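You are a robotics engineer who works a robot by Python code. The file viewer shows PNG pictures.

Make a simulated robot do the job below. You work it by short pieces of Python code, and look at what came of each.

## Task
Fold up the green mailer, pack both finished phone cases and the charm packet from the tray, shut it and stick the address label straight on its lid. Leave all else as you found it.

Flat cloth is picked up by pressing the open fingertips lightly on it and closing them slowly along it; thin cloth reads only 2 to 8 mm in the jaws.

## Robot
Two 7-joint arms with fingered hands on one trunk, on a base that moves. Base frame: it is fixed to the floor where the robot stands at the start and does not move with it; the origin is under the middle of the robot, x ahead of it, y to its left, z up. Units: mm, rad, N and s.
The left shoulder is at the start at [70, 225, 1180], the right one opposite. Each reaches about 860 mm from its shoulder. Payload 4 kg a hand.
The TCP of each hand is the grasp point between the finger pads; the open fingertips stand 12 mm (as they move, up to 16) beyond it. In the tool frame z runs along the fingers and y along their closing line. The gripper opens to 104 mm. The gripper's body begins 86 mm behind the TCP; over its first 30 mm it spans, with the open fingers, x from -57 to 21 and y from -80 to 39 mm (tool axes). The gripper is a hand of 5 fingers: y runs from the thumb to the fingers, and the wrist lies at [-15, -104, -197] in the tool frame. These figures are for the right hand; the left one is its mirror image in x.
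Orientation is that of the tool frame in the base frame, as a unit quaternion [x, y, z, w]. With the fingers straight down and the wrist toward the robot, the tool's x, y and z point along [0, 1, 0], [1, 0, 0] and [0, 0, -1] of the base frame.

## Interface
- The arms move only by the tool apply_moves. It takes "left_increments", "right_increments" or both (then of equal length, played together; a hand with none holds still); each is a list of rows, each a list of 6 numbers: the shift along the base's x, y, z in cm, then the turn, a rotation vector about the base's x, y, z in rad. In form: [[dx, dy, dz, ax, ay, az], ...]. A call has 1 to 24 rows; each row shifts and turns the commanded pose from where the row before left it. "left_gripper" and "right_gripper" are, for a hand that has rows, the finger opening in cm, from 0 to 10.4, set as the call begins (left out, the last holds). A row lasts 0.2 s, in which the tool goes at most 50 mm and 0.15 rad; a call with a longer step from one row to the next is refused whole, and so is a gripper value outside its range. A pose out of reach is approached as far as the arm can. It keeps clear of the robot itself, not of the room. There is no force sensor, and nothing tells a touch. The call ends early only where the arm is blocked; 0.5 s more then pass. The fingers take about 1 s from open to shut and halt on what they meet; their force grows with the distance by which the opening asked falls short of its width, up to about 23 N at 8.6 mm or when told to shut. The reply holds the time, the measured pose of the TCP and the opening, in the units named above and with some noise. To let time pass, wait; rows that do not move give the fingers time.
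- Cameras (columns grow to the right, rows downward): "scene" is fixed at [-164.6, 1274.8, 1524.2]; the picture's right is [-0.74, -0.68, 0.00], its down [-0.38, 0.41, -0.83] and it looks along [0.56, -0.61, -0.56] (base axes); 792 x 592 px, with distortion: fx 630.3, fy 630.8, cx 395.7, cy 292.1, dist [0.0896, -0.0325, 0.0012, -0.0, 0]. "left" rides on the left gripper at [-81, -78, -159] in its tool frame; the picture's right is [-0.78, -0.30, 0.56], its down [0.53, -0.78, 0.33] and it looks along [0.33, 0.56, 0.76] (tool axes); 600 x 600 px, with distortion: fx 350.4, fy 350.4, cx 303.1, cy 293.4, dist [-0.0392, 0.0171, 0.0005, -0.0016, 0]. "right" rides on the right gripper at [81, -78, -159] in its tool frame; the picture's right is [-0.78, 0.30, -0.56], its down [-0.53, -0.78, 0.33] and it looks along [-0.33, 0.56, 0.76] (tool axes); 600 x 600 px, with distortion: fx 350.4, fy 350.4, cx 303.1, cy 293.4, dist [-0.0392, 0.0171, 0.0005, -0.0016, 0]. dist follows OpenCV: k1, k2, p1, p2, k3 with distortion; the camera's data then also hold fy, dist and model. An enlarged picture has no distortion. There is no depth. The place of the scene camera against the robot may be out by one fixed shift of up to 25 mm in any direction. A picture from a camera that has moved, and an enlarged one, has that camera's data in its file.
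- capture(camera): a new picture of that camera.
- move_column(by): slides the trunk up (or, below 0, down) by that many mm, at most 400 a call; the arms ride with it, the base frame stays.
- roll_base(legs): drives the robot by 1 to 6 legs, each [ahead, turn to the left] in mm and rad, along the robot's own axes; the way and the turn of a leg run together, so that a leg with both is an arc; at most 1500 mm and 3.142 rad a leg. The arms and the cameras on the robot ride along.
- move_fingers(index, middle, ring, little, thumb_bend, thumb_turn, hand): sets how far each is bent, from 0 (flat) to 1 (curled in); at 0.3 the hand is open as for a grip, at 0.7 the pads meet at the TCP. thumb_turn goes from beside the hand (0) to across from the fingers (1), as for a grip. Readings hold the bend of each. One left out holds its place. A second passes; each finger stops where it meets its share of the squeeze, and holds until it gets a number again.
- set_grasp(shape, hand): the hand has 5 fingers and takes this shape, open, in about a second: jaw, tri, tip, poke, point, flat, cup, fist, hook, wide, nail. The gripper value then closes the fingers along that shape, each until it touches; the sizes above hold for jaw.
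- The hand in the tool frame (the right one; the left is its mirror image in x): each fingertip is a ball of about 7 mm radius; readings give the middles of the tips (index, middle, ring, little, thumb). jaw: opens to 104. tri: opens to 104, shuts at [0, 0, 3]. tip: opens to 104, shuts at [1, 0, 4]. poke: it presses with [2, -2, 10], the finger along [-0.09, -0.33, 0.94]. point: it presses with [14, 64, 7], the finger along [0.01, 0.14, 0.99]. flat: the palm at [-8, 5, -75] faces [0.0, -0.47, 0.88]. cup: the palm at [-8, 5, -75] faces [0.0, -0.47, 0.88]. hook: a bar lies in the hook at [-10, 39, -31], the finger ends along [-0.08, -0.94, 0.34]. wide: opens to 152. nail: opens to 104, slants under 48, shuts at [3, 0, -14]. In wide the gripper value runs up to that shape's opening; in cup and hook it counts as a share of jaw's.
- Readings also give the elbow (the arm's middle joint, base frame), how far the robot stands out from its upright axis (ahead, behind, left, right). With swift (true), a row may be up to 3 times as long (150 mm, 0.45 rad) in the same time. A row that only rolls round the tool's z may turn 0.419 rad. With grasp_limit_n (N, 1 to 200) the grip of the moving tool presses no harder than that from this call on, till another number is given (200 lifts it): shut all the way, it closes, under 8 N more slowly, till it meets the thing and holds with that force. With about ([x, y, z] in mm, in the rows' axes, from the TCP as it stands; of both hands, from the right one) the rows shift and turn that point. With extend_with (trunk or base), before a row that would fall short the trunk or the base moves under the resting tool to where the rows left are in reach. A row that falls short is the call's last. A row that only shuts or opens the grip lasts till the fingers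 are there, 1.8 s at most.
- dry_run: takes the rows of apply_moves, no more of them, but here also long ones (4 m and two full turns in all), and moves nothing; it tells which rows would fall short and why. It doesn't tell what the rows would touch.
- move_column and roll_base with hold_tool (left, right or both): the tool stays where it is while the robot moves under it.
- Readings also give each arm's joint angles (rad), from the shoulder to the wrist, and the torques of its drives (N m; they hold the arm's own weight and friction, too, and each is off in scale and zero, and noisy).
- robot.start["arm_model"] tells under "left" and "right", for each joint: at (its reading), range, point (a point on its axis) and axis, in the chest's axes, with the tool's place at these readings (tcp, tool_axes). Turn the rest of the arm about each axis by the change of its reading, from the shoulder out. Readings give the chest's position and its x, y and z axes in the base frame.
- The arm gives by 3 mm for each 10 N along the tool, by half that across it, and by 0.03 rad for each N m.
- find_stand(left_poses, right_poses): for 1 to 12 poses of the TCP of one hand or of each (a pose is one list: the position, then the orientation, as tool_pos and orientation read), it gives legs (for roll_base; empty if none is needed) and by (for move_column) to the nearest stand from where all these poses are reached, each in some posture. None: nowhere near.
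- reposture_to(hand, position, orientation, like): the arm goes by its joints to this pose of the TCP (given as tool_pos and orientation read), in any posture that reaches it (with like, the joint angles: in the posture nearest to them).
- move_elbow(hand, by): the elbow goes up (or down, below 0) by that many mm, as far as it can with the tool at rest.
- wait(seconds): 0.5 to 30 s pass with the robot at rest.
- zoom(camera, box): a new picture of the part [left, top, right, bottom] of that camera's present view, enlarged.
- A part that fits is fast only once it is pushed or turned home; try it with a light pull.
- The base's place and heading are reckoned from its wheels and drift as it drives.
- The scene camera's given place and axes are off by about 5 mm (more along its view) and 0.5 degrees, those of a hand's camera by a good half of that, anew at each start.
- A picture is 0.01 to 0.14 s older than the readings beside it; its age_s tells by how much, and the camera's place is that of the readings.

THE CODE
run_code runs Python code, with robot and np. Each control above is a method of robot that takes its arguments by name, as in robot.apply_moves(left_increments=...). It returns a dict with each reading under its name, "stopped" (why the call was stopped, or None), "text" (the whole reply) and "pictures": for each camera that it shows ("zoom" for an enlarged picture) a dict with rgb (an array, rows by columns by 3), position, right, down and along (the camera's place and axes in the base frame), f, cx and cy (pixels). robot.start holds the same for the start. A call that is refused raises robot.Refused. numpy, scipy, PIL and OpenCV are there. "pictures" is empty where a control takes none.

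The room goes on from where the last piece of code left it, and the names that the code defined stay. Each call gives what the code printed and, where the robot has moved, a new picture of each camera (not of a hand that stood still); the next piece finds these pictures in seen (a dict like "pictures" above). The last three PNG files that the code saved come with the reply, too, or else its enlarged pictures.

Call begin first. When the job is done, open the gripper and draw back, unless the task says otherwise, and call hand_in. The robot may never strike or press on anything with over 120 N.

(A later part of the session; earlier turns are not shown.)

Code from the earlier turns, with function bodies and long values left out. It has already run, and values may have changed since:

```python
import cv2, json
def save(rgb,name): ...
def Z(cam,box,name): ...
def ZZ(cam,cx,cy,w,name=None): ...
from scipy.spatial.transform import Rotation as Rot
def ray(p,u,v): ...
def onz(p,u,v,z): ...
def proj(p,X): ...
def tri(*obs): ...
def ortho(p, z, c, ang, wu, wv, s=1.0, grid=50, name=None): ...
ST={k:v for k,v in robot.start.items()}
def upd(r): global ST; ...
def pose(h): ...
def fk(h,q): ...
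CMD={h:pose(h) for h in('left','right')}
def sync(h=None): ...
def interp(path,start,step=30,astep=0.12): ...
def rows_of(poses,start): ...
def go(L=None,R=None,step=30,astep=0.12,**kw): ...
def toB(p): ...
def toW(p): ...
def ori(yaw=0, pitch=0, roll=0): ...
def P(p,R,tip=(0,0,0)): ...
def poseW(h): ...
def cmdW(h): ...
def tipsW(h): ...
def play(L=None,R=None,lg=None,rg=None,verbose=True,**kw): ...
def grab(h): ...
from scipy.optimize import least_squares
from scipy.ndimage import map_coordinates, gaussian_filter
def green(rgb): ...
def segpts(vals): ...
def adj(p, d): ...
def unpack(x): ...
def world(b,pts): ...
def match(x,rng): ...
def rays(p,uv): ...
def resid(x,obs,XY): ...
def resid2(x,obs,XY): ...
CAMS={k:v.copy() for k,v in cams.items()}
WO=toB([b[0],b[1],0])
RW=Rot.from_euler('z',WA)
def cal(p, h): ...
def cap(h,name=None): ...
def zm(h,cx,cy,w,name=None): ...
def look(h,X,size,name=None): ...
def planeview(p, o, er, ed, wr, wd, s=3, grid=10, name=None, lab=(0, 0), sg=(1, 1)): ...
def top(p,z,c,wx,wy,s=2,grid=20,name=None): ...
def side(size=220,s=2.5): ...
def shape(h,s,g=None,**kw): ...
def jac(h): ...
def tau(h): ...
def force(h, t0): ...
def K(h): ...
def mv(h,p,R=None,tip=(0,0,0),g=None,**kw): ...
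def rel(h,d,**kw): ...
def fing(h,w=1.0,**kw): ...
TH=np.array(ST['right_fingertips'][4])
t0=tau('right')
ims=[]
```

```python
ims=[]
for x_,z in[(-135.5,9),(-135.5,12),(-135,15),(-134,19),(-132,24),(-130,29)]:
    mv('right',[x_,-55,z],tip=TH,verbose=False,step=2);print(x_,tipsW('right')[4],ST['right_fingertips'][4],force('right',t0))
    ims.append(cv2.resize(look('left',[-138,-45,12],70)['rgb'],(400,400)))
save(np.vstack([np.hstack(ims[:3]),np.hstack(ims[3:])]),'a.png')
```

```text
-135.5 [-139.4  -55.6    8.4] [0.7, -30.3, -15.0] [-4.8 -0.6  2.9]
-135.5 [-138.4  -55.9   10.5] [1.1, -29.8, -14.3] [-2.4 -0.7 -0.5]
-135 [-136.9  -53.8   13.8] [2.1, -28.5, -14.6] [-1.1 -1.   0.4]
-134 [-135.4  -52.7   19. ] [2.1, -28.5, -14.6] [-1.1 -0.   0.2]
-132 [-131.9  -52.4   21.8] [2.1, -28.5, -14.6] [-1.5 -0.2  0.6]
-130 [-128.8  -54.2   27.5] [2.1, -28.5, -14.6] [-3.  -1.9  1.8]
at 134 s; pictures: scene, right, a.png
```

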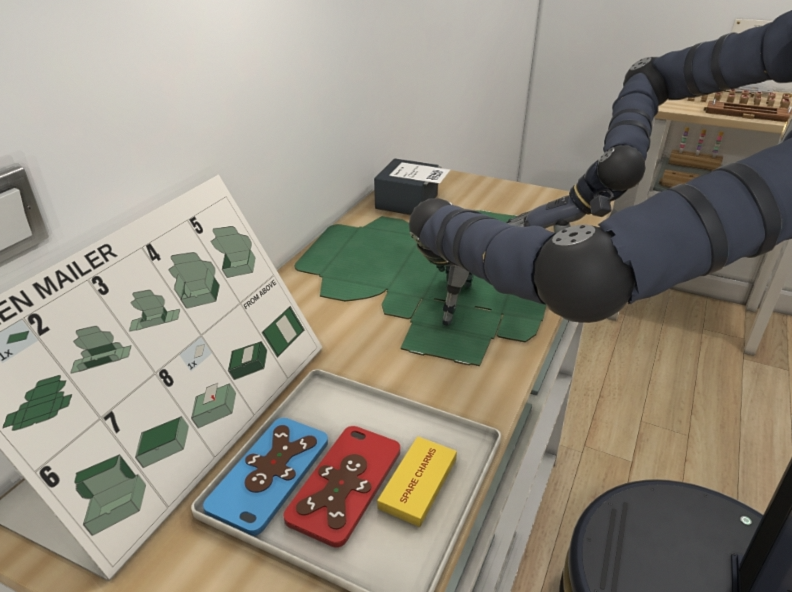

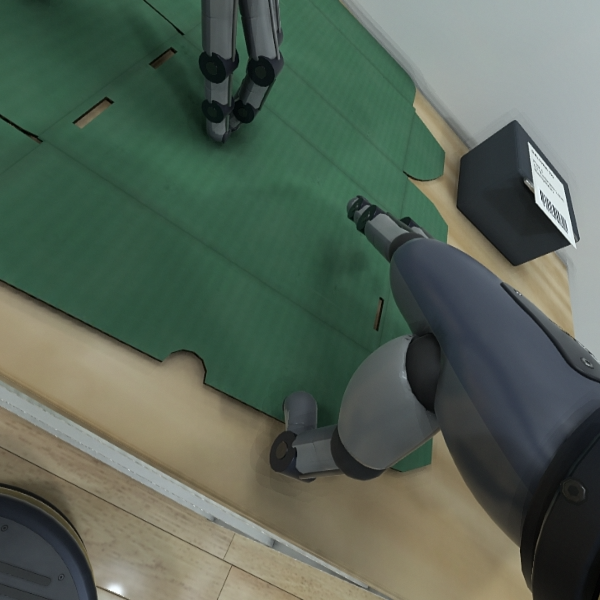

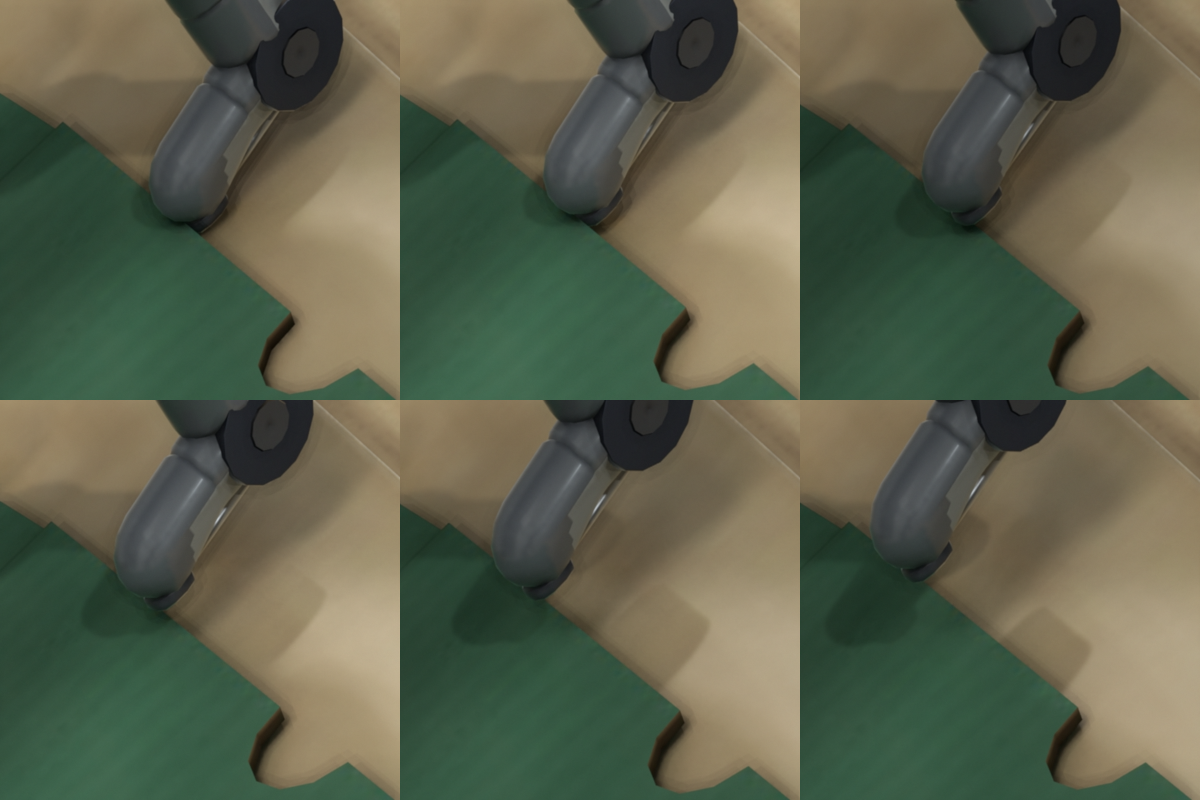

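```python
TK=3.0
def mir(poly): return [(x,-y) for x,y in poly]
PAN={}
def addp(n,par,poly,hp,hd): PAN[n]=dict(par=par,poly=np.array(poly,float),hp=np.array([*hp,TK/2]),hd=np.array([*hd,0.]))
addp('base',None,[(-68.5,-110.5),(68.5,-110.5),(68.5,110.5),(-68.5,110.5)],(0,0),(0,1))
addp('front','base',[(-68.5,-109.5),(-68.5,109.5),(-136.5,109.5),(-136.5,10.5),(-129.5,7.5),(-126,0),(-129.5,-7.5),(-136.5,-10.5),(-136.5,-109.5)],(-68.5,0),(0,1))
addp('back','base',[(68.5,-109.5),(68.5,109.5),(136.5,109.5),(136.5,-109.5)],(68.5,0),(0,-1))
addp('lid','back',[(136.5,-102),(136.5,102),(270.5,102),(270.5,-102)],(136.5,0),(0,-1))
addp('tuck','lid',[(270.5,-97),(270.5,97),(310,97),(325,91),(332,77),(332,-77),(325,-91),(310,-97)],(270.5,0),(0,-1))
ear=[(71.5,109.5),(71.5,170),(76,174),(118,174),(131,150),(134,109.5)]
flap=[(139,102),(141,115),(149,128),(170,146),(195,160.5),(243,160.5),(264,102)]
for S,m in(('L',1),('R',-1)):
    f=(lambda p:p) if m==1 else mir
    addp('eb'+S,'back',f(ear),(0,109.5*m),(m,0))
    addp('ef'+S,'front',f([(-x,y) for x,y in ear]),(0,109.5*m),(m,0))
    addp('fl'+S,'lid',f(flap),(0,102*m),(m,0))
    addp('s'+S,'base',f([(-70,110.5),(70,110.5),(70,181),(-70,181)]),(0,110.5*m),(m,0))
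    addp('p'+S,'s'+S,f([(-66,181),(66,181),(66,187),(-66,187)]),(0,181*m),(m,0))
    addp('i'+S,'p'+S,f([(-66,187),(66,187),(63,253.3),(49,253.3),(47,256.5),(25,256.5),(23,253.3),(-23,253.3),(-25,256.5),(-47,256.5),(-49,253.3),(-63,253.3)]),(0,187*m),(m,0))
BX={k:0. for k in PAN if k!='base'};BX.update(x=0.,y=0.,th=0.,z=0.5,rx=0.,ry=0.)
def ptf(n,B=None):
    B=B or BX;p=PAN[n]
    if p['par'] is None: return Rot.from_euler('xyz',[B['rx'],B['ry'],B['th']],degrees=True).as_matrix(),np.array([B['x'],B['y'],B['z']])
    R,t=ptf(p['par'],B);Ri=Rot.from_rotvec(p['hd']*np.radians(B[n])).as_matrix()
    return R@Ri,R@(p['hp']-Ri@p['hp'])+t
def bp(n,x,y,z=TK,B=None):
    R,t=ptf(n,B);return R@np.array([x,y,z],float)+t
def ppoly(n,B=None,z=TK):
    R,t=ptf(n,B);q=PAN[n]['poly'];return np.c_[q,np.full(len(q),z)]@R.T+t
def overlay(p,B=None,name=None,scale=1,panels=None):
    im=np.ascontiguousarray(p['rgb']).astype(np.uint8).copy()
    im=cv2.resize(im,None,fx=scale,fy=scale) if scale!=1 else im
    for n in panels or PAN:
        q=ppoly(n,B,TK/2 if n!='base' else TK);q=np.vstack([q,q[:1]])
        pts=np.concatenate([np.linspace(q[i],q[i+1],8) for i in range(len(q)-1)])
        X=pts-p['position'];cz=X@p['along'];ok=(cz>20)&(np.hypot(X@p['right'],X@p['down'])<1.4*cz)
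        uv=(proj(p,pts)+.5)*scale-.5
        for i in range(len(uv)-1):
            if ok[i] and ok[i+1]: cv2.line(im,tuple((uv[i]*8).astype(int).tolist()),tuple((uv[i+1]*8).astype(int).tolist()),(255,60,200),1,cv2.LINE_AA,3)
    if name: save(im,name)
    return im
def fitbox(obs,free,B=None,show=True):
    # obs: (picture, panel, (x,y[,z]), (u,v))
    B=B or BX
    def res(v):
        b=dict(B);b.update(zip(free,v));o=[]
        for p,n,xy,uv in obs:
            X=bp(n,*xy,B=b) if len(xy)==3 else bp(n,*xy,TK,b);d=(X-p['position'])@p['along']
            o.append((proj(p,X)[0]-uv)*d/p['f'])
        return np.r_[np.concatenate(o),(v-v0)*0.003]
    v0=np.array([B[k] for k in free]);s=least_squares(res,v0,loss='soft_l1');B.update(zip(free,map(float,s.x)))
    if show: print({k:round(B[k],1) for k in free},'res',np.linalg.norm(s.fun[:2*len(obs)].reshape(-1,2),axis=1))
def edgefit(pics,panels,free=('x','y','th'),rngs=(12,6,3),B=None):
    # fits green outline edges against the wood
    B=B or BX
    S=[]
    for n in panels:
        q=PAN[n]['poly'];c=q.mean(0)
        for i in range(len(q)):
            a,b_=q[i],q[(i+1)%len(q)];L=np.linalg.norm(b_-a)
            if L<20: continue
            nr=np.array([b_[1]-a[1],a[0]-b_[0]])/L
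            if nr@((a+b_)/2-c)<0: nr=-nr
            for t in np.linspace(6,L-6,max(2,int(L/10))): S.append((n,a+(b_-a)*t/L,nr))
    for rng in rngs:
        ob=[]
        for p in pics:
            rgb=p['rgb'].astype(float);H,W=rgb.shape[:2];dd_=gaussian_filter(rgb[...,1]-rgb[...,0],0.6);sm=gaussian_filter(rgb.sum(-1),0.6)+3
            gb=gaussian_filter(rgb[...,0]-rgb[...,2],0.6)
            ts=np.linspace(-rng,rng,int(rng*6)+1);T={n:ptf(n,B) for n in panels}
            for n,a,nr in S:
                R,t=T[n];X=np.c_[a+ts[:,None]*nr,np.full(len(ts),TK)]@R.T+t
                Xc=X[0]-p['position']
                if Xc@p['along']<30 or np.hypot(Xc@p['right'],Xc@p['down'])>1.3*(Xc@p['along']): continue
                uv=proj(p,X)
                if uv.min()<3 or uv[:,0].max()>W-4 or uv[:,1].max()>H-4: continue
                cc=[uv[:,1],uv[:,0]];dd=map_coordinates(dd_,cc,order=1);s_=map_coordinates(sm,cc,order=1);g=dd/s_
                if g[0]<0.1 or g[-1]>-0.01 or map_coordinates(gb,cc,order=1)[-1]<12: continue
                th=(dd[0]+dd[-1])/2;j=np.argmax(dd<th)
                if j==0: continue
                u=uv[j-1]+(dd[j-1]-th)/(dd[j-1]-dd[j])*(uv[j]-uv[j-1]);ob.append((n,a,nr,*ray(p,*u)))
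        if len(ob)<6: print('too few',len(ob));return
        def res(v):
            b=dict(B);b.update(zip(free,v));T={n:ptf(n,b) for n in panels};o=[]
            for n,a,nr,o_,d in ob:
                R,t=T[n];A=R@np.r_[a,TK]+t;e=R@np.array([-nr[1],nr[0],0]);c=np.cross(e,d);o.append((A-o_)@c/np.linalg.norm(c))
            return np.r_[o,(v-v0)*0.01]
        v0=np.array([B[k] for k in free]);s=least_squares(res,v0,loss='soft_l1',f_scale=0.7);B.update(zip(free,map(float,s.x)))
    print({k:round(B[k],1) for k in free},'n',len(ob),'rms',round(float(np.sqrt(np.mean(s.fun**2))),2))
mv('right',[-100,-112,100],ori(30,0));shape('right','jaw',104)
mv('right',[10,-112,60],ori(90,0))
pr=cap('right');pl=cap('left');ps=cap('scene')
edgefit([pr,pl,ps],list(PAN))
overlay(pr,name='a.png');
```

```text
right at [ -99.2 -110.6   99.1] err [ 0.8  1.4 -0.9] deg [ 0.3 -0.2 -0.1] open 112.5 q [1.39, 0.94, -1.76, 2.26, 0.72, -0.96, 1.0]
right at [  10.6 -110.4   59.9] err [ 0.6  1.6 -0.1] deg [0.5 0.  0.4] open 96.5 q [1.34, 0.64, -1.67, 1.37, 2.05, -0.94, -1.15]
{'x': 2.8, 'y': -0.2, 'th': 1.0} n 169 rms 0.94
at 143 s; pictures: scene, right, a.png
```

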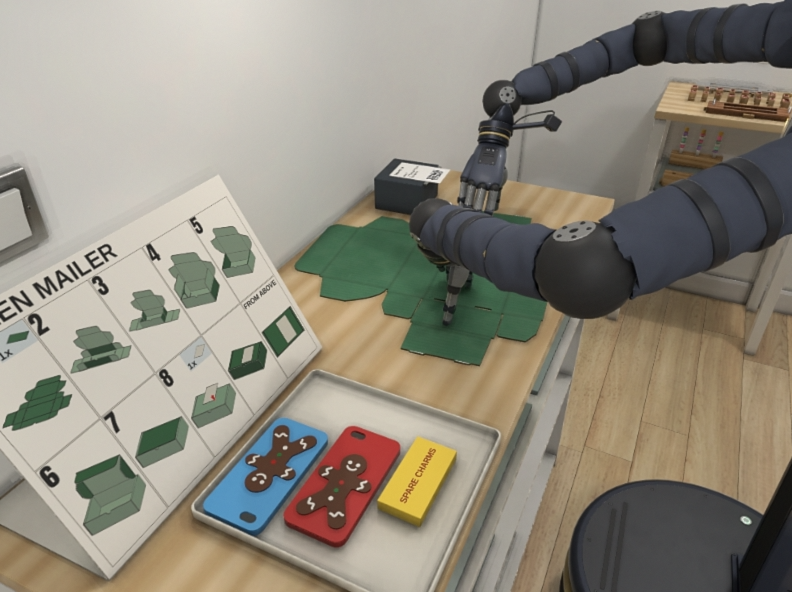

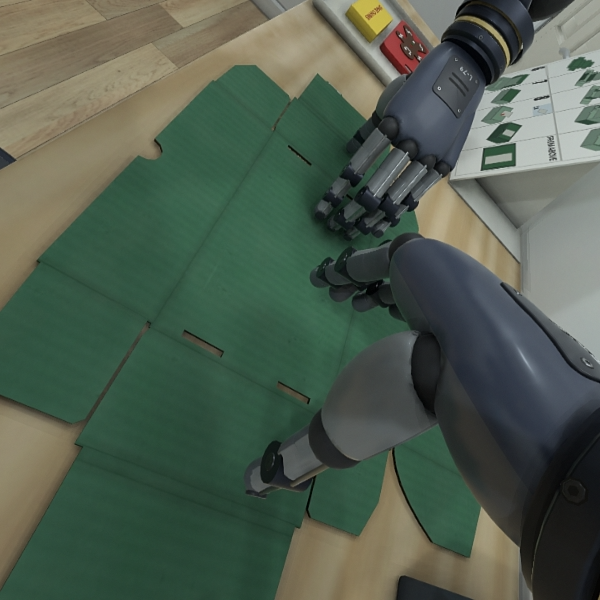

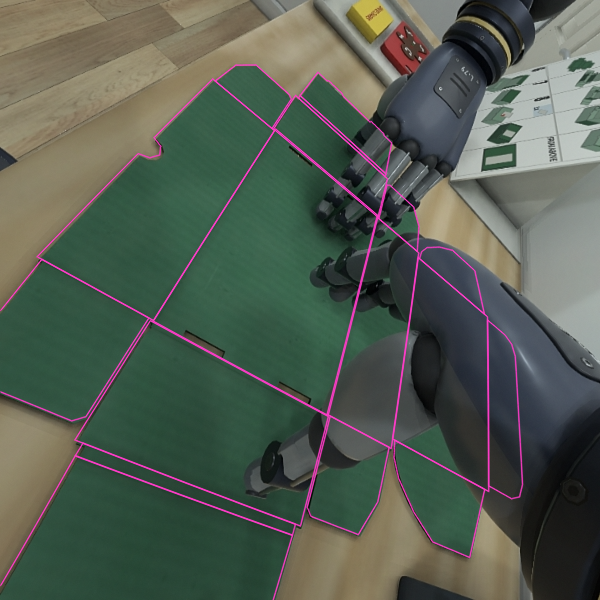

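```python
def Rz(a): return Rot.from_euler('z',a,degrees=True)
def drag(hands,d,ang,c,step=12):
    n=max(int(np.ceil(np.linalg.norm(d)/step)),int(np.ceil(abs(ang)/2)),1);seq={}
    c=np.array([c[0],c[1],0.]);d=np.array([d[0],d[1],0.])
    for h in hands:
        p,R=cmdW(h);seq[K(h)]=[P(c+d*t+Rz(ang*t).apply(p-c),Rz(ang*t)*R) for t in np.arange(1,n+1)/n]
    play(**seq)
    q=c+d+Rz(ang).apply(np.array([BX['x'],BX['y'],0])-c);BX.update(x=q[0],y=q[1],th=BX['th']+ang)
mv('right',[10,-112,22],g=104);go(L=P([10,112,10.5],ori(-90)),R=P([10,-112,10],ori(90)),step=4)
print(tipsW('right')[:,2],tipsW('left')[:,2])
drag(['left','right'],[-68,27],0,[0,0])
drag(['left','right'],[0,0],-6.9,[BX['x'],BX['y']])
mv('right',cmdW('right')[0]+[0,-40,110])
pr=cap('right');pl=cap('left');ps=cap('scene')
edgefit([pr,pl,ps],list(PAN))
```

```text
right at [  10.3 -111.7   21.5] err [ 0.3  0.3 -0.5] deg [ 0.3 -0.1  0.2] open 96.5 q [1.26, 0.61, -1.66, 1.3, 2.03, -0.91, -1.21]
left at [ 10.2 112.   13.5] err [ 0.2 -0.   3. ] deg [-0.6 -0.1  0.4] open 104.1 q [1.16, 0.67, -1.55, 1.42, 1.85, -0.85, -1.01]
right at [  11.  -111.2   13.3] err [1.  0.8 3.3] deg [ 0.9 -0.3  0.1] open 96.0 q [1.24, 0.6, -1.65, 1.28, 2.03, -0.9, -1.23]
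[10.8 11.6 14.2 33.3 11. ] [11.2 10.2 14.4 33.4  9.9]
left at [-56.5 138.5  13.6] err [ 1.5 -0.5  3.1] deg [-0.5 -0.4  0.4] open 104.1 q [1.12, 0.87, -1.58, 1.72, 1.73, -0.77, -0.88]
right at [-55.4 -83.3  11.9] err [2.6 1.7 1.9] deg [ 1.1 -0.6 -0.2] open 96.1 q [1.27, 0.69, -1.77, 1.6, 1.89, -0.72, -0.99]
left at [-45.5 136.3  13.4] err [-0.9 -1.   2.9] deg [-1.   0.3 -0.2] open 103.7 q [1.14, 0.81, -1.57, 1.61, 1.86, -0.87, -1.09]
right at [-69.7 -82.9  12. ] err [1.7 2.1 2. ] deg [ 1.1 -0.3  0. ] open 94.0 q [1.3, 0.74, -1.82, 1.71, 1.77, -0.62, -0.77]
right at [ -71.3 -123.6  119.1] err [ 0.2  1.5 -0.9] deg [0.4 0.1 0.1] open 97.1 q [1.5, 0.9, -1.77, 1.86, 1.9, -0.82, -0.76]
{'x': -65.4, 'y': 13.0, 'th': 0.3} n 37 rms 0.92
at 154 s; pictures: scene, right, left
```

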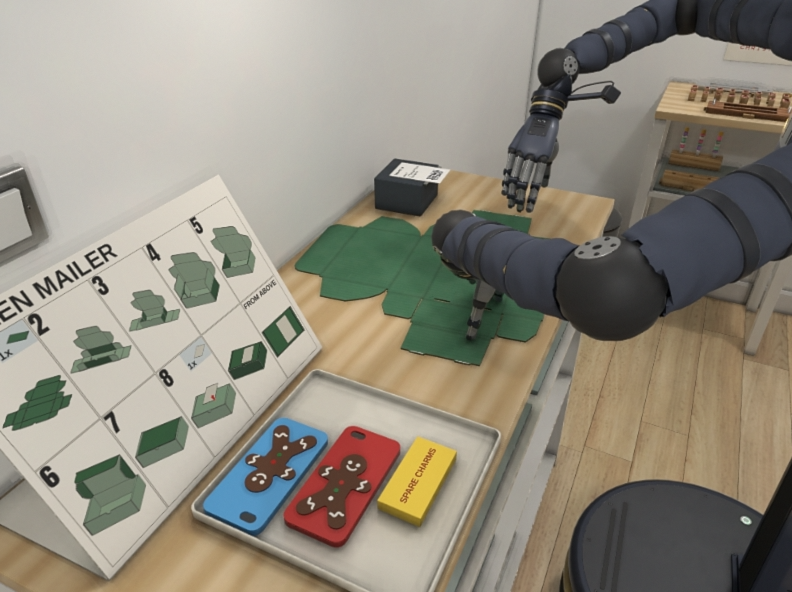

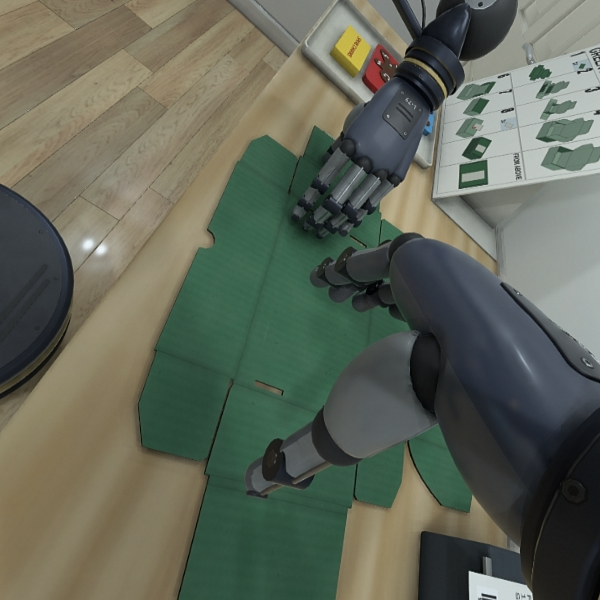

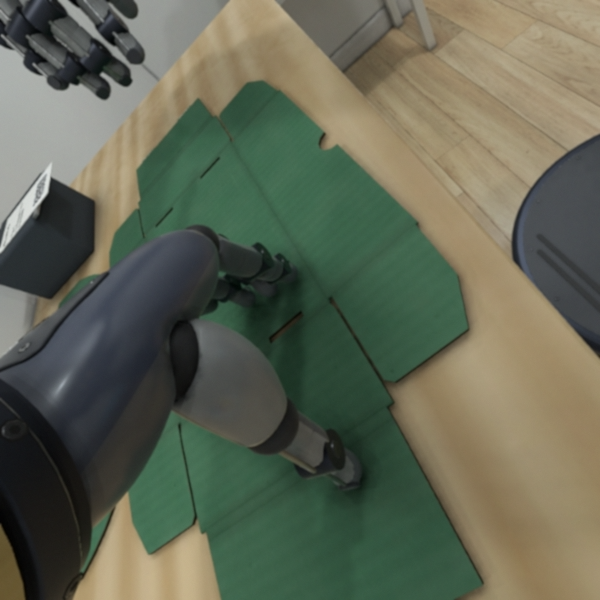

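```python
BX.update(x=2.8,y=-0.2,th=1.0)
go(L=P([-70,190,110],ori(-35)),R=P([-70,-190,110],ori(35)))
pr=cap('right');pl=cap('left');ps=cap('scene');edgefit([pr,pl,ps],list(PAN))
def setf(h,n=4,**kw):
    names=['index','middle','ring','little','thumb_bend','thumb_turn'];last=None
    for i in range(n):
        upd(robot.move_fingers(hand=h,**kw));b=np.array(ST[h+'_bend'])
        if max(abs(b[names.index(k)]-v) for k,v in kw.items())<0.035 or (last is not None and np.abs(b-last).max()<0.015): break
        last=b
    print(h,ST[h+'_bend'],ST[h+'_fingertips'])
def padshape(h):
    shape(h,'flat');setf(h,index=.18,middle=.1,ring=.18)
for h in('left','right'): padshape(h)
```

```text
left at [-69.9 191.  109.8] err [ 0.1  1.  -0.2] deg [ 0.2 -0.2  0.2] open 103.9 q [1.19, 1.15, -1.51, 2.24, 0.86, -0.91, 0.72]
right at [ -68.2 -188.5  110.6] err [1.8 1.5 0.6] deg [ 0.2 -0.1 -0. ] open 97.1 q [1.53, 1.12, -1.87, 2.13, 1.03, -0.7, 0.56]
{'x': 2.3, 'y': -0.1, 'th': 0.9} n 137 rms 0.46
left [0.18, 0.1, 0.18, 0.02, 0.33, 0.05] [[-7.8, 75.7, -5.4], [11.2, 91.7, -6.6], [29.3, 76.8, -7.2], [55.2, 72.8, -33.1], [-38.5, 57.8, -47.3]]
right [0.17, 0.1, 0.17, 0.0, 0.33, 0.05] [[8.0, 75.4, -4.8], [-10.9, 93.4, -8.1], [-28.7, 76.8, -7.2], [-55.1, 75.1, -35.9], [40.8, 56.6, -46.8]]
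at 169 s; pictures: scene, right, left
```

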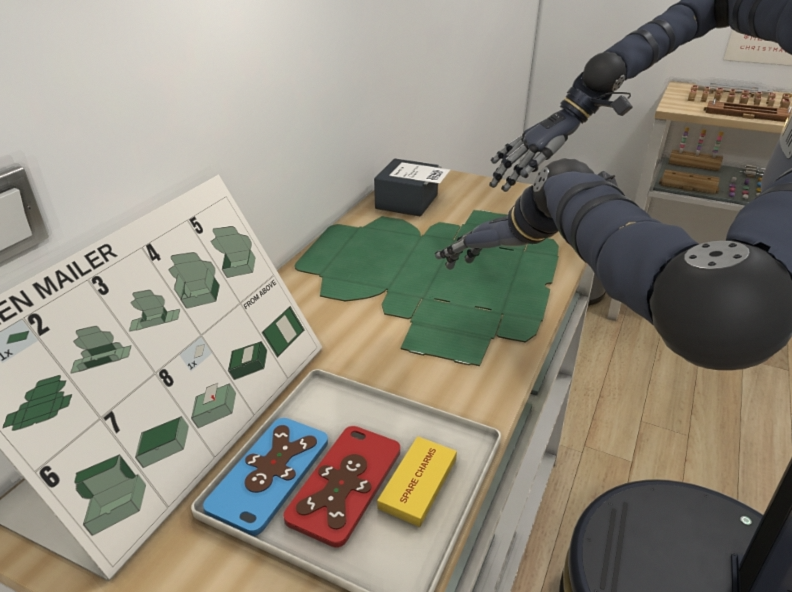

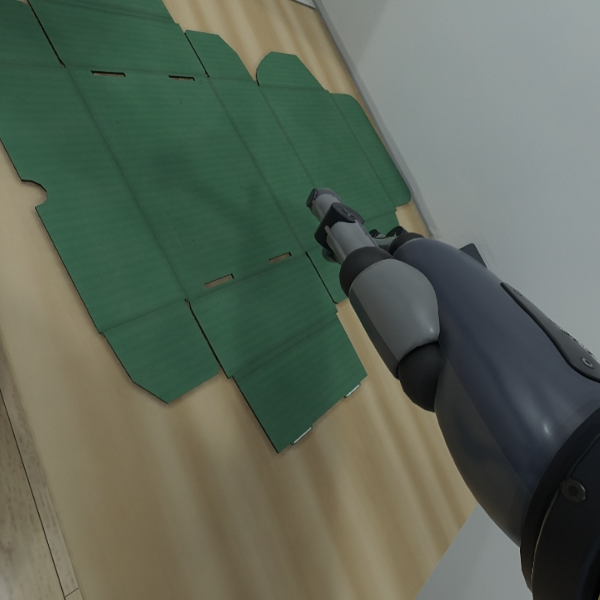

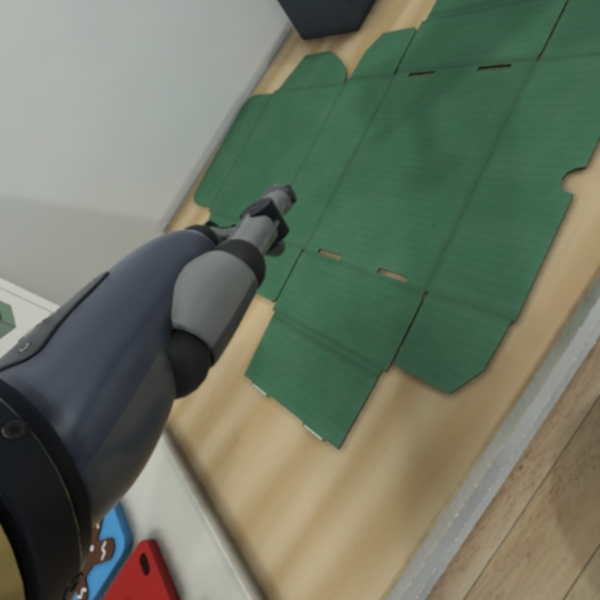

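```python
PADT={'left':np.array([10,82,-6.]),'right':np.array([-10,82,-6.])}
def both(pl,Rl,pr,Rr,tl=(0,0,0),tr=(0,0,0),**kw): return go(L=P(pl,Rl,tl),R=P(pr,Rr,tr),**kw)
both([100,85,22],ori(-40),[100,-85,22],ori(40),PADT['left'],PADT['right'])
tl=tau('left');tr=tau('right')
both([100,85,5],ori(-40),[100,-85,5],ori(40),PADT['left'],PADT['right'],step=4)
print(tipsW('left')[:,2],force('left',tl),tipsW('right')[:,2],force('right',tr))
drag(['left','right'],[-25,10],0,[0,0],step=6)
print(force('left',tl),force('right',tr))
B1=dict(BX);pr=cap('right');pl=cap('left');ps=cap('scene');edgefit([pr,pl,ps],list(PAN));overlay(pr,name='a.png');
```

```text
left at [ 32.3 131.3  16.2] err [1.6 1.3 0.2] deg [-0.1  0.2  0.4] open 38.8 q [1.13, 0.78, -1.55, 1.71, 0.91, -0.73, 0.5]
right at [  32.1 -128.8   15. ] err [ 1.3  1.2 -1. ] deg [ 0.4 -0.2 -0. ] open 40.8 q [1.38, 0.72, -1.9, 1.61, 1.13, -0.5, 0.4]
left at [ 33.  129.5   0.6] err [ 2.2 -0.5  1.6] deg [-0.4 -0.3  0.5] open 39.8 q [1.1, 0.77, -1.55, 1.68, 0.88, -0.7, 0.5]
right at [  32.  -129.2    1. ] err [1.3 0.8 2. ] deg [ 0.8 -0.7 -0.1] open 40.9 q [1.35, 0.7, -1.89, 1.58, 1.11, -0.47, 0.4]
[ 6.5  8.   8.9 36.1 48.2] [ 2.3 -1.7  3.3] [ 8.8  9.4  9.5 38.1 48.9] [-0.2 -0.2  3.7]
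left at [  8.9 139.7   1.1] err [ 3.2 -0.4  2.1] deg [-0.4 -0.3  0.6] open 39.9 q [1.08, 0.83, -1.57, 1.78, 0.81, -0.7, 0.57]
right at [   7.2 -117.7    1.8] err [1.4 2.4 2.8] deg [ 0.8 -0.6 -0.3] open 41.3 q [1.31, 0.74, -1.85, 1.69, 0.95, -0.53, 0.53]
[ 3.7 -1.8  2.7] [2.9 0.7 4.3]
{'x': 0.0, 'y': 1.4, 'th': 1.1} n 72 rms 0.56
at 175 s; pictures: scene, right, left, a.png
```

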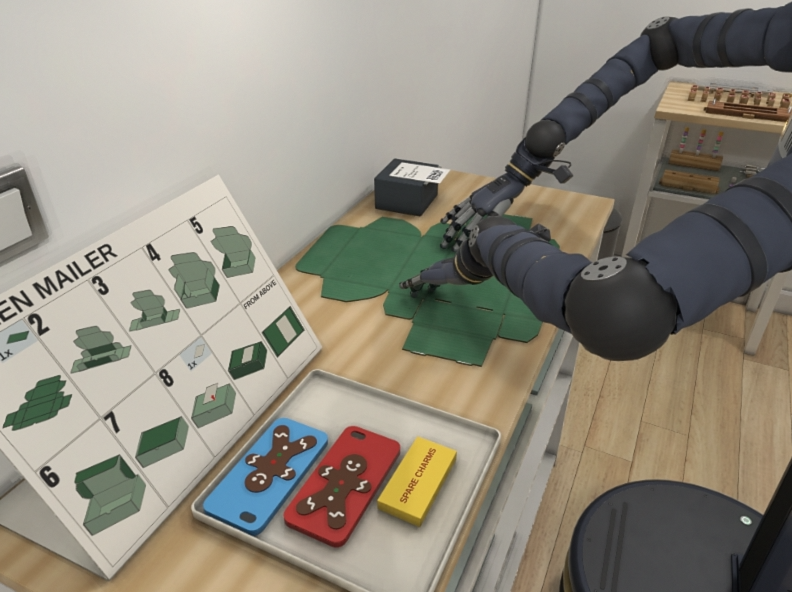

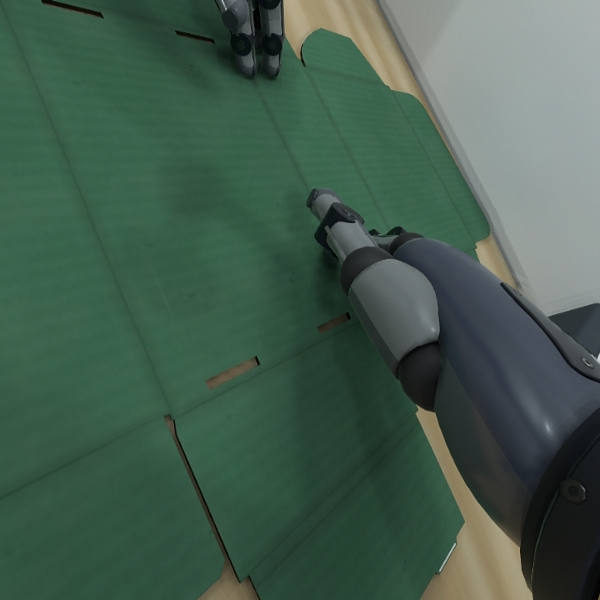

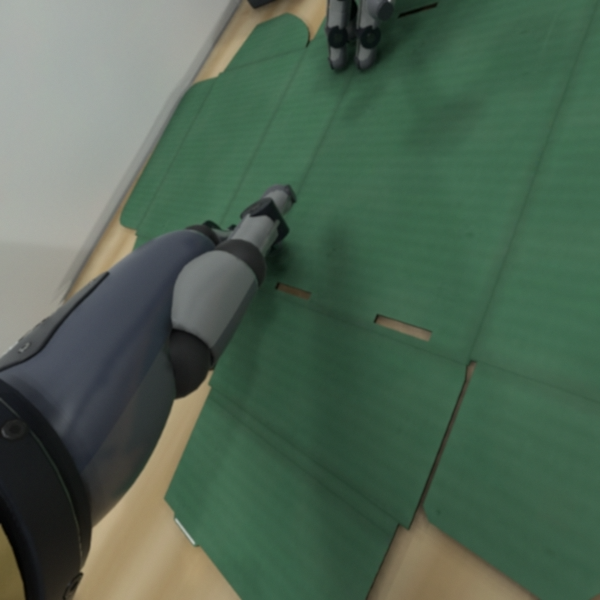

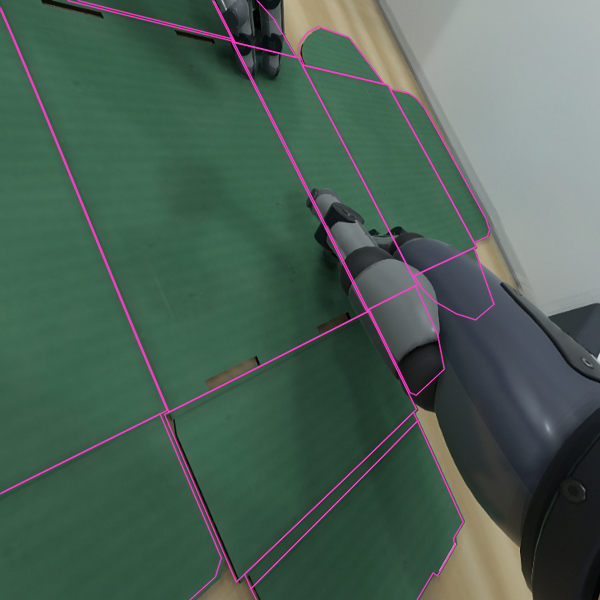

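```python
both([60,200,90],ori(-25,10),[60,-200,90],ori(25,10),PADT['left'],PADT['right'])
for h in('left','right'): shape(h,'poke');print(ST[h+'_fingertips'])
def tip(h,i=0): return np.array(ST[h+'_fingertips'][i],float)
TL,TR=tip('left'),tip('right')
a=bp('iL',82,222);b_=bp('iR',82,-222)
both([*a[:2],25],ori(-20,20),[*b_[:2],25],ori(20,20),TL,TR)
both([*a[:2],7.5],ori(-20,20),[*b_[:2],7.5],ori(20,20),TL,TR,step=5)
print(tipsW('left')[0],tipsW('right')[0])
both([*(a[:2]+[-45,0]),7.8],ori(-20,20),[*(b_[:2]+[-45,0]),7.8],ori(20,20),TL,TR,step=5)
print(tipsW('left')[0],tipsW('right')[0])
BX['x']-=33
pr=cap('right');pl=cap('left');ps=cap('scene');edgefit([pr,pl,ps],list(PAN));overlay(pr,name='a.png');
```

```text
left at [-14.7 224.4  70. ] err [ 1.8 -0.3  0.1] deg [-0.2  0.2  0.2] open 39.5 q [0.96, 1.18, -1.41, 2.1, 0.53, -0.72, 0.92]
right at [ -15.7 -222.5   69.8] err [ 0.8  2.2 -0.1] deg [-0.  -0.5 -0.1] open 41.5 q [1.26, 1.15, -1.71, 1.99, 0.66, -0.54, 0.82]
[[-2.0, -0.5, 2.5], [8.8, -3.9, -46.7], [24.8, -6.9, -54.3], [37.0, -9.2, -60.7], [-6.3, -2.9, -41.3]]
[[1.8, -0.1, 3.0], [-9.3, -3.7, -47.6], [-25.0, -8.2, -55.3], [-36.6, -9.6, -62.2], [6.6, -2.8, -41.9]]
left at [ 75.7 227.3  26.8] err [-0.3 -0.4 -0.1] deg [-0.1 -0.1  0.1] open 0.0 q [0.83, 1.0, -1.31, 1.77, 0.2, -0.54, 1.12]
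right at [  87.6 -220.1   26.8] err [ 1.4  0.8 -1.1] deg [ 0.1 -0.1  0.2] open 0.0 q [1.04, 0.91, -1.51, 1.6, 0.36, -0.37, 1.01]
left at [ 77.2 226.7  10.4] err [ 1.3 -0.9  1. ] deg [-0.1 -0.1  0.1] open 0.0 q [0.79, 0.97, -1.3, 1.73, 0.15, -0.51, 1.14]
right at [  88.1 -220.3   11.1] err [1.9 0.6 0.7] deg [ 0.1 -0.1  0.2] open 0.0 q [0.99, 0.89, -1.49, 1.56, 0.32, -0.35, 1.02]
[ 78.9 224.1   8.5] [  88.4 -218.3    8.3]
left at [ 32.1 227.1   8.9] err [ 1.1 -0.5 -0.8] deg [-0.1 -0.1  0.1] open 0.0 q [0.7, 1.05, -1.27, 1.89, 0.03, -0.58, 1.23]
right at [  42.4 -220.5   10.2] err [ 1.3  0.4 -0.5] deg [ 0.1 -0.1  0.2] open 0.0 q [0.89, 0.99, -1.42, 1.73, 0.19, -0.41, 1.1]
[ 34.2 224.4   7.3] [  43.7 -218.2    7.5]
{'x': -30.4, 'y': -0.9, 'th': 1.6} n 84 rms 0.53
at 186 s; pictures: scene, right, left, a.png
```

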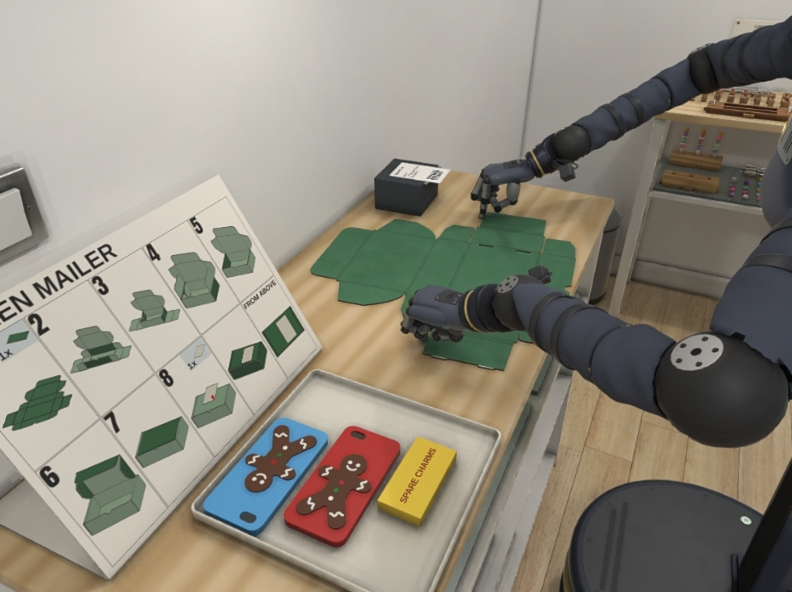

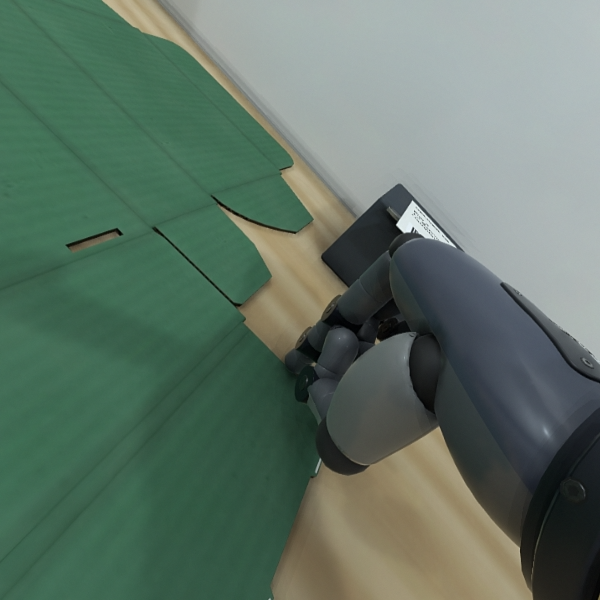

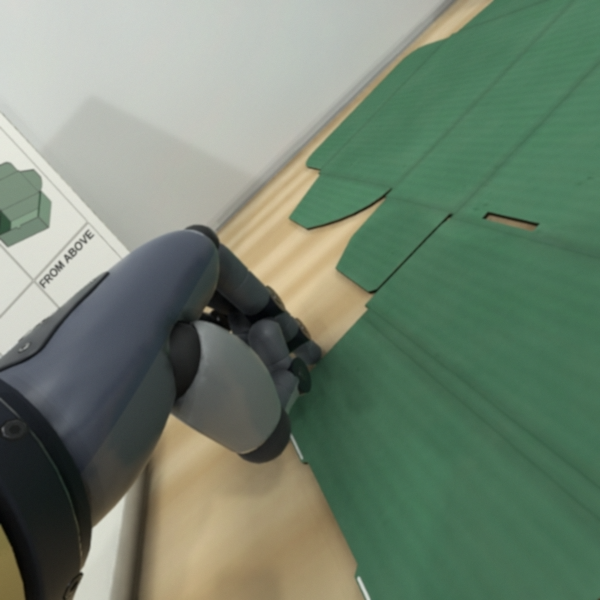

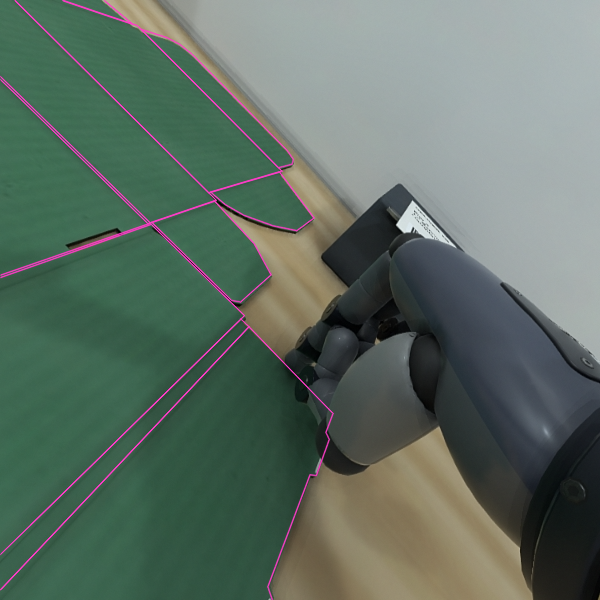

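```python
both([-3,224,7.8],ori(-20,20),[0,-218.5,7.8],ori(20,20),TL,TR,step=8)
both([-42,224,7.8],ori(-20,20),[-88,-218.5,7.8],ori(20,20),TL,TR,step=8)
both([-32,224,110],ori(-40,0),[-78,-218.5,110],ori(40,0),TL,TR)
BX.update(x=-135,y=3,th=-5.9)
pr=cap('right');pl=cap('left');ps=cap('scene');edgefit([pr,pl,ps],[k for k in PAN if k not in('front','efL','efR')]);overlay(pr,name='a.png');
```

```text
left at [ -3.5 227.9   8.6] err [ 1.2  1.2 -1.1] deg [-0.1 -0.1  0.1] open 0.0 q [0.6, 1.1, -1.23, 1.99, -0.06, -0.62, 1.29]
right at [   1.6 -219.9   11.2] err [1.8 0.6 0.5] deg [ 0.1 -0.1  0.2] open 0.0 q [0.77, 1.06, -1.35, 1.87, 0.09, -0.46, 1.16]
left at [-42.4 226.9   8.2] err [ 1.3  0.3 -1.5] deg [ 0.  -0.   0.1] open 0.0 q [0.49, 1.16, -1.2, 2.1, -0.17, -0.67, 1.37]
right at [ -87.  -219.8   12. ] err [1.3 0.7 1.3] deg [-0.  -0.1 -0.1] open 0.0 q [0.51, 1.22, -1.26, 2.12, -0.2, -0.54, 1.37]
left at [-30.3 226.  111.6] err [ 1.8 -0.5 -1. ] deg [ 0.2 -0.2  0.2] open 0.0 q [1.19, 1.19, -1.43, 2.07, 1.13, -0.83, 0.34]
right at [ -75.3 -218.3  113.3] err [1.5 1.5 0.3] deg [ 0.2 -0.1 -0. ] open 0.0 q [1.29, 1.23, -1.56, 2.1, 1.24, -0.76, 0.19]
{'x': -132.2, 'y': 4.3, 'th': -4.3} n 142 rms 0.43
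at 192 s; pictures: scene, right, left, a.png
```

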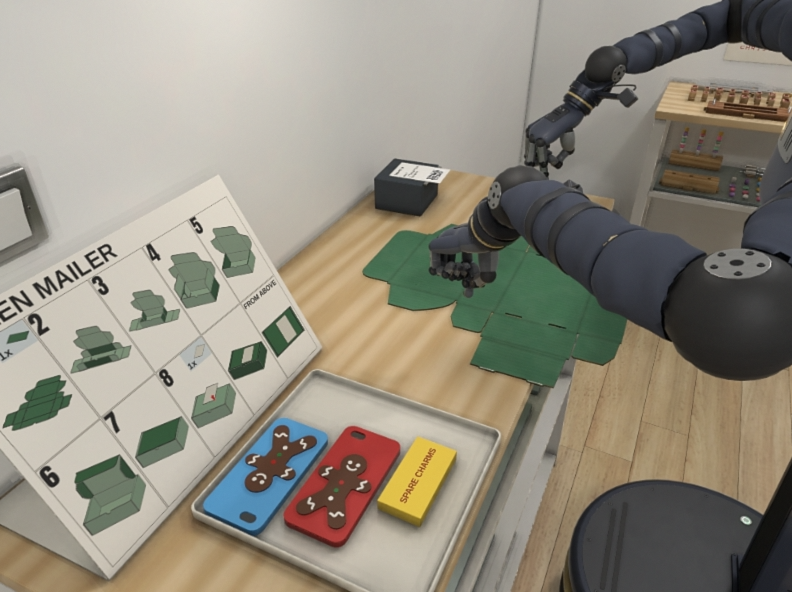

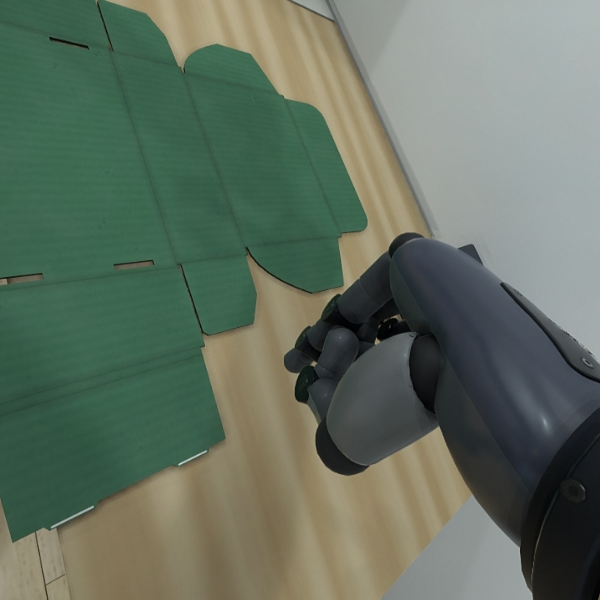

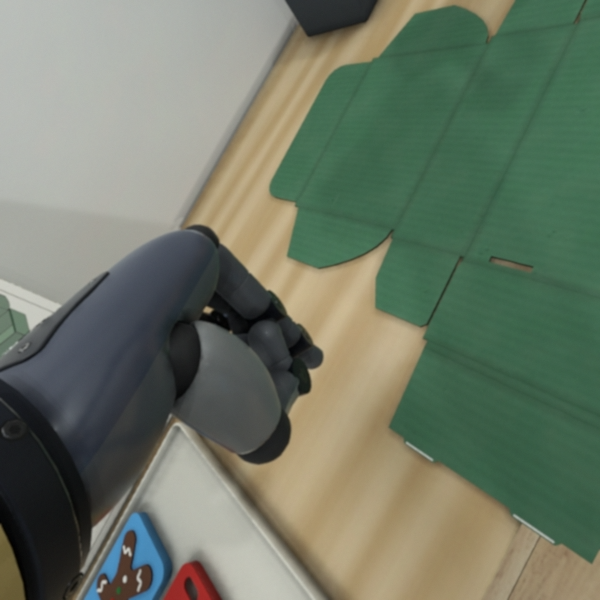

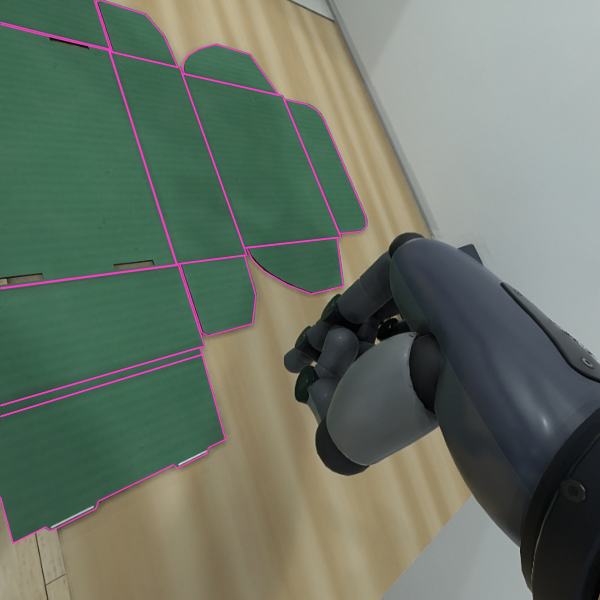

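```python
def dry(L=None,R=None):
    a={}
    n=max(len(L or []),len(R or []))
    for h,s in(('left',L),('right',R)):
        if s: a[h+'_increments']=rows_of(list(s)+[s[-1]]*(n-len(s)),CMD[h])
    r=robot.dry_run(**a);print([l for l in r['text'].split('\n') if 'fingertips' not in l and not l.startswith('at ')])
def bw(x,y,z): # base-panel coordinates -> W
    return np.array([BX['x'],BX['y'],0])+Rz(BX['th']).apply([x,y,z])
def press(h,xy,R,tp,z=10.5,depth=4,above=14):
    mv(h,[*xy[:2],z+above],R,tp,verbose=False);t0=tau(h)
    mv(h,[*xy[:2],z-depth],R,tp,step=4,verbose=False);print('press',h,tipsW(h)[0],force(h,t0))
mv('left',bw(15,40,100),ori(-80,15),TL)
press('left',bw(15,40,0),ori(-80,15),TL)
shape('right','flat');setf('right',index=0,middle=0,ring=0,little=0)
FL=np.array([-10.5,107,-21.])
R1=ori(20,20)
path=[P(bw(-170,-60,80),R1,FL),P(bw(-170,-60,-15),R1,FL),P(bw(-120,-60,-15),R1,FL),P(bw(-120,-60,20),R1,FL),P(bw(-60,-60,55),R1,FL)]
dry(R=path)
```

```text
left at [-112.4   46.3  102.5] err [0.4 0.6 0.4] deg [0.  0.2 0.2] open 0.0 q [1.12, 0.91, -1.51, 2.1, 1.38, -0.56, -0.24]
press left [-115.4   46.1    9.8] [0.5 0.9 7.3]
right [0.0, 0.0, 0.0, 0.0, 0.7, 0.0] [[11.6, 97.9, -27.2], [-11.7, 106.2, -19.2], [-33.4, 97.5, -24.0], [-55.2, 76.6, -36.0], [39.7, 55.9, -47.4]]
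['right hand would fall short: row 1, 2, 3, 4, 5 (row 1: joint 4 at its end (1 is at the shoulder); short by 242.0 mm and 0.332 rad; another posture of the arm reaches the last pose; with extend_with the robot looks for a place from which the rows are in reach)']
at 199 s; pictures: scene, right, left
```

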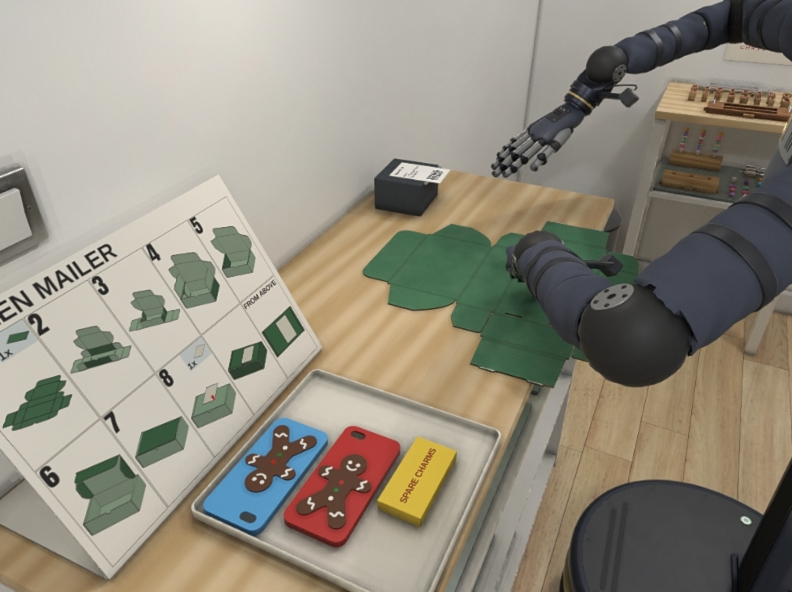

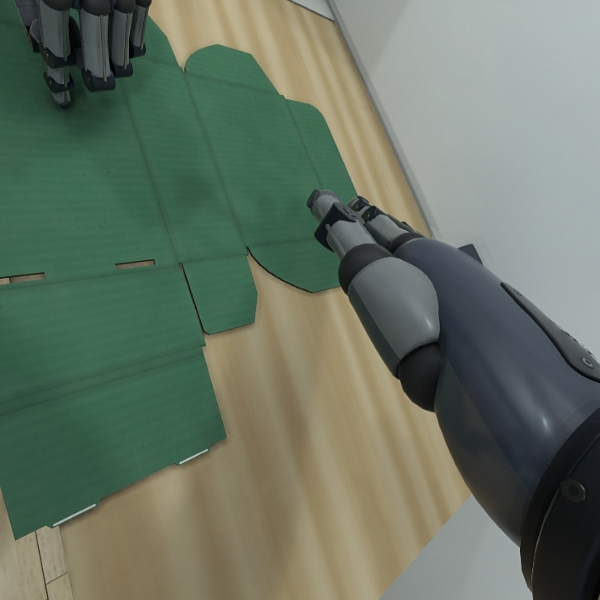

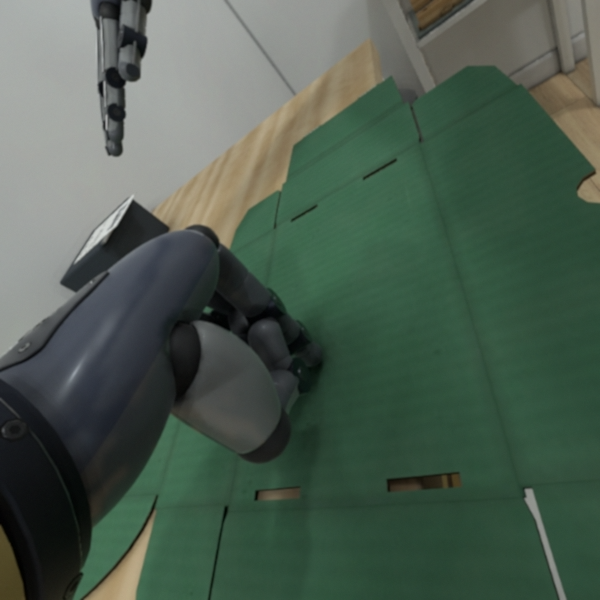

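```python
go(L=P(bw(60,170,130),ori(-55,0),TL),R=P(bw(60,-170,130),ori(55,0)))
WO0,RW0=WO.copy(),RW
def cal(p,h):
    q=adj(p,CAMS[h]);o,R=(WO0,RW0) if h=='scene' else (WO,RW)
    q['position']=R.inv().apply(q['position']-o)
    for k in('right','down','along'): q[k]=R.inv().apply(q[k])
    return q
FLAT=[k for k in PAN if k not in('front','efL','efR')]
edgefit([cap('right'),cap('left')],FLAT);Bold=dict(BX)
r=upd(robot.roll_base(legs=[[-100,0]]));sync();print(ST['robot x, y, heading'])
upd(robot.wait(seconds=0.5));sync()
go(L=P(bw(60,170,130),ori(-55,0),TL),R=P(bw(60,-170,130),ori(55,0)))
edgefit([cap('right'),cap('left')],FLAT)
print(toW(ST['chest position']))
```

```text
left at [-59.  173.3 132.1] err [ 0.1  1.5 -0.5] deg [0.1 0.  0. ] open 0.0 q [1.24, 1.11, -1.42, 2.12, 1.28, -0.88, 0.14]
right at [ -83.  -168.8  129.9] err [ 2.1  1.  -0.1] deg [ 0.2 -0.1  0.2] open 38.6 q [1.34, 1.12, -1.55, 2.09, 1.42, -0.81, -0.06]
{'x': -131.5, 'y': 5.1, 'th': -4.4} n 115 rms 0.56
[-220.1, 227.0, 0.352]
left at [-58.7 174.4 133. ] err [-0.8  1.9  0.4] deg [ 0.  -0.1  0. ] open 0.0 q [1.27, 0.91, -1.38, 1.73, 1.45, -0.91, -0.12]
right at [ -85.3 -168.7  130.1] err [-0.4  0.4  0.1] deg [ 0.1 -0.2  0.2] open 38.6 q [1.34, 0.92, -1.49, 1.71, 1.6, -0.86, -0.3]
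{'x': -132.4, 'y': 6.1, 'th': -4.3} n 126 rms 0.48
[-629.9   36.2  402.4]
at 206 s; pictures: scene, right, left
```

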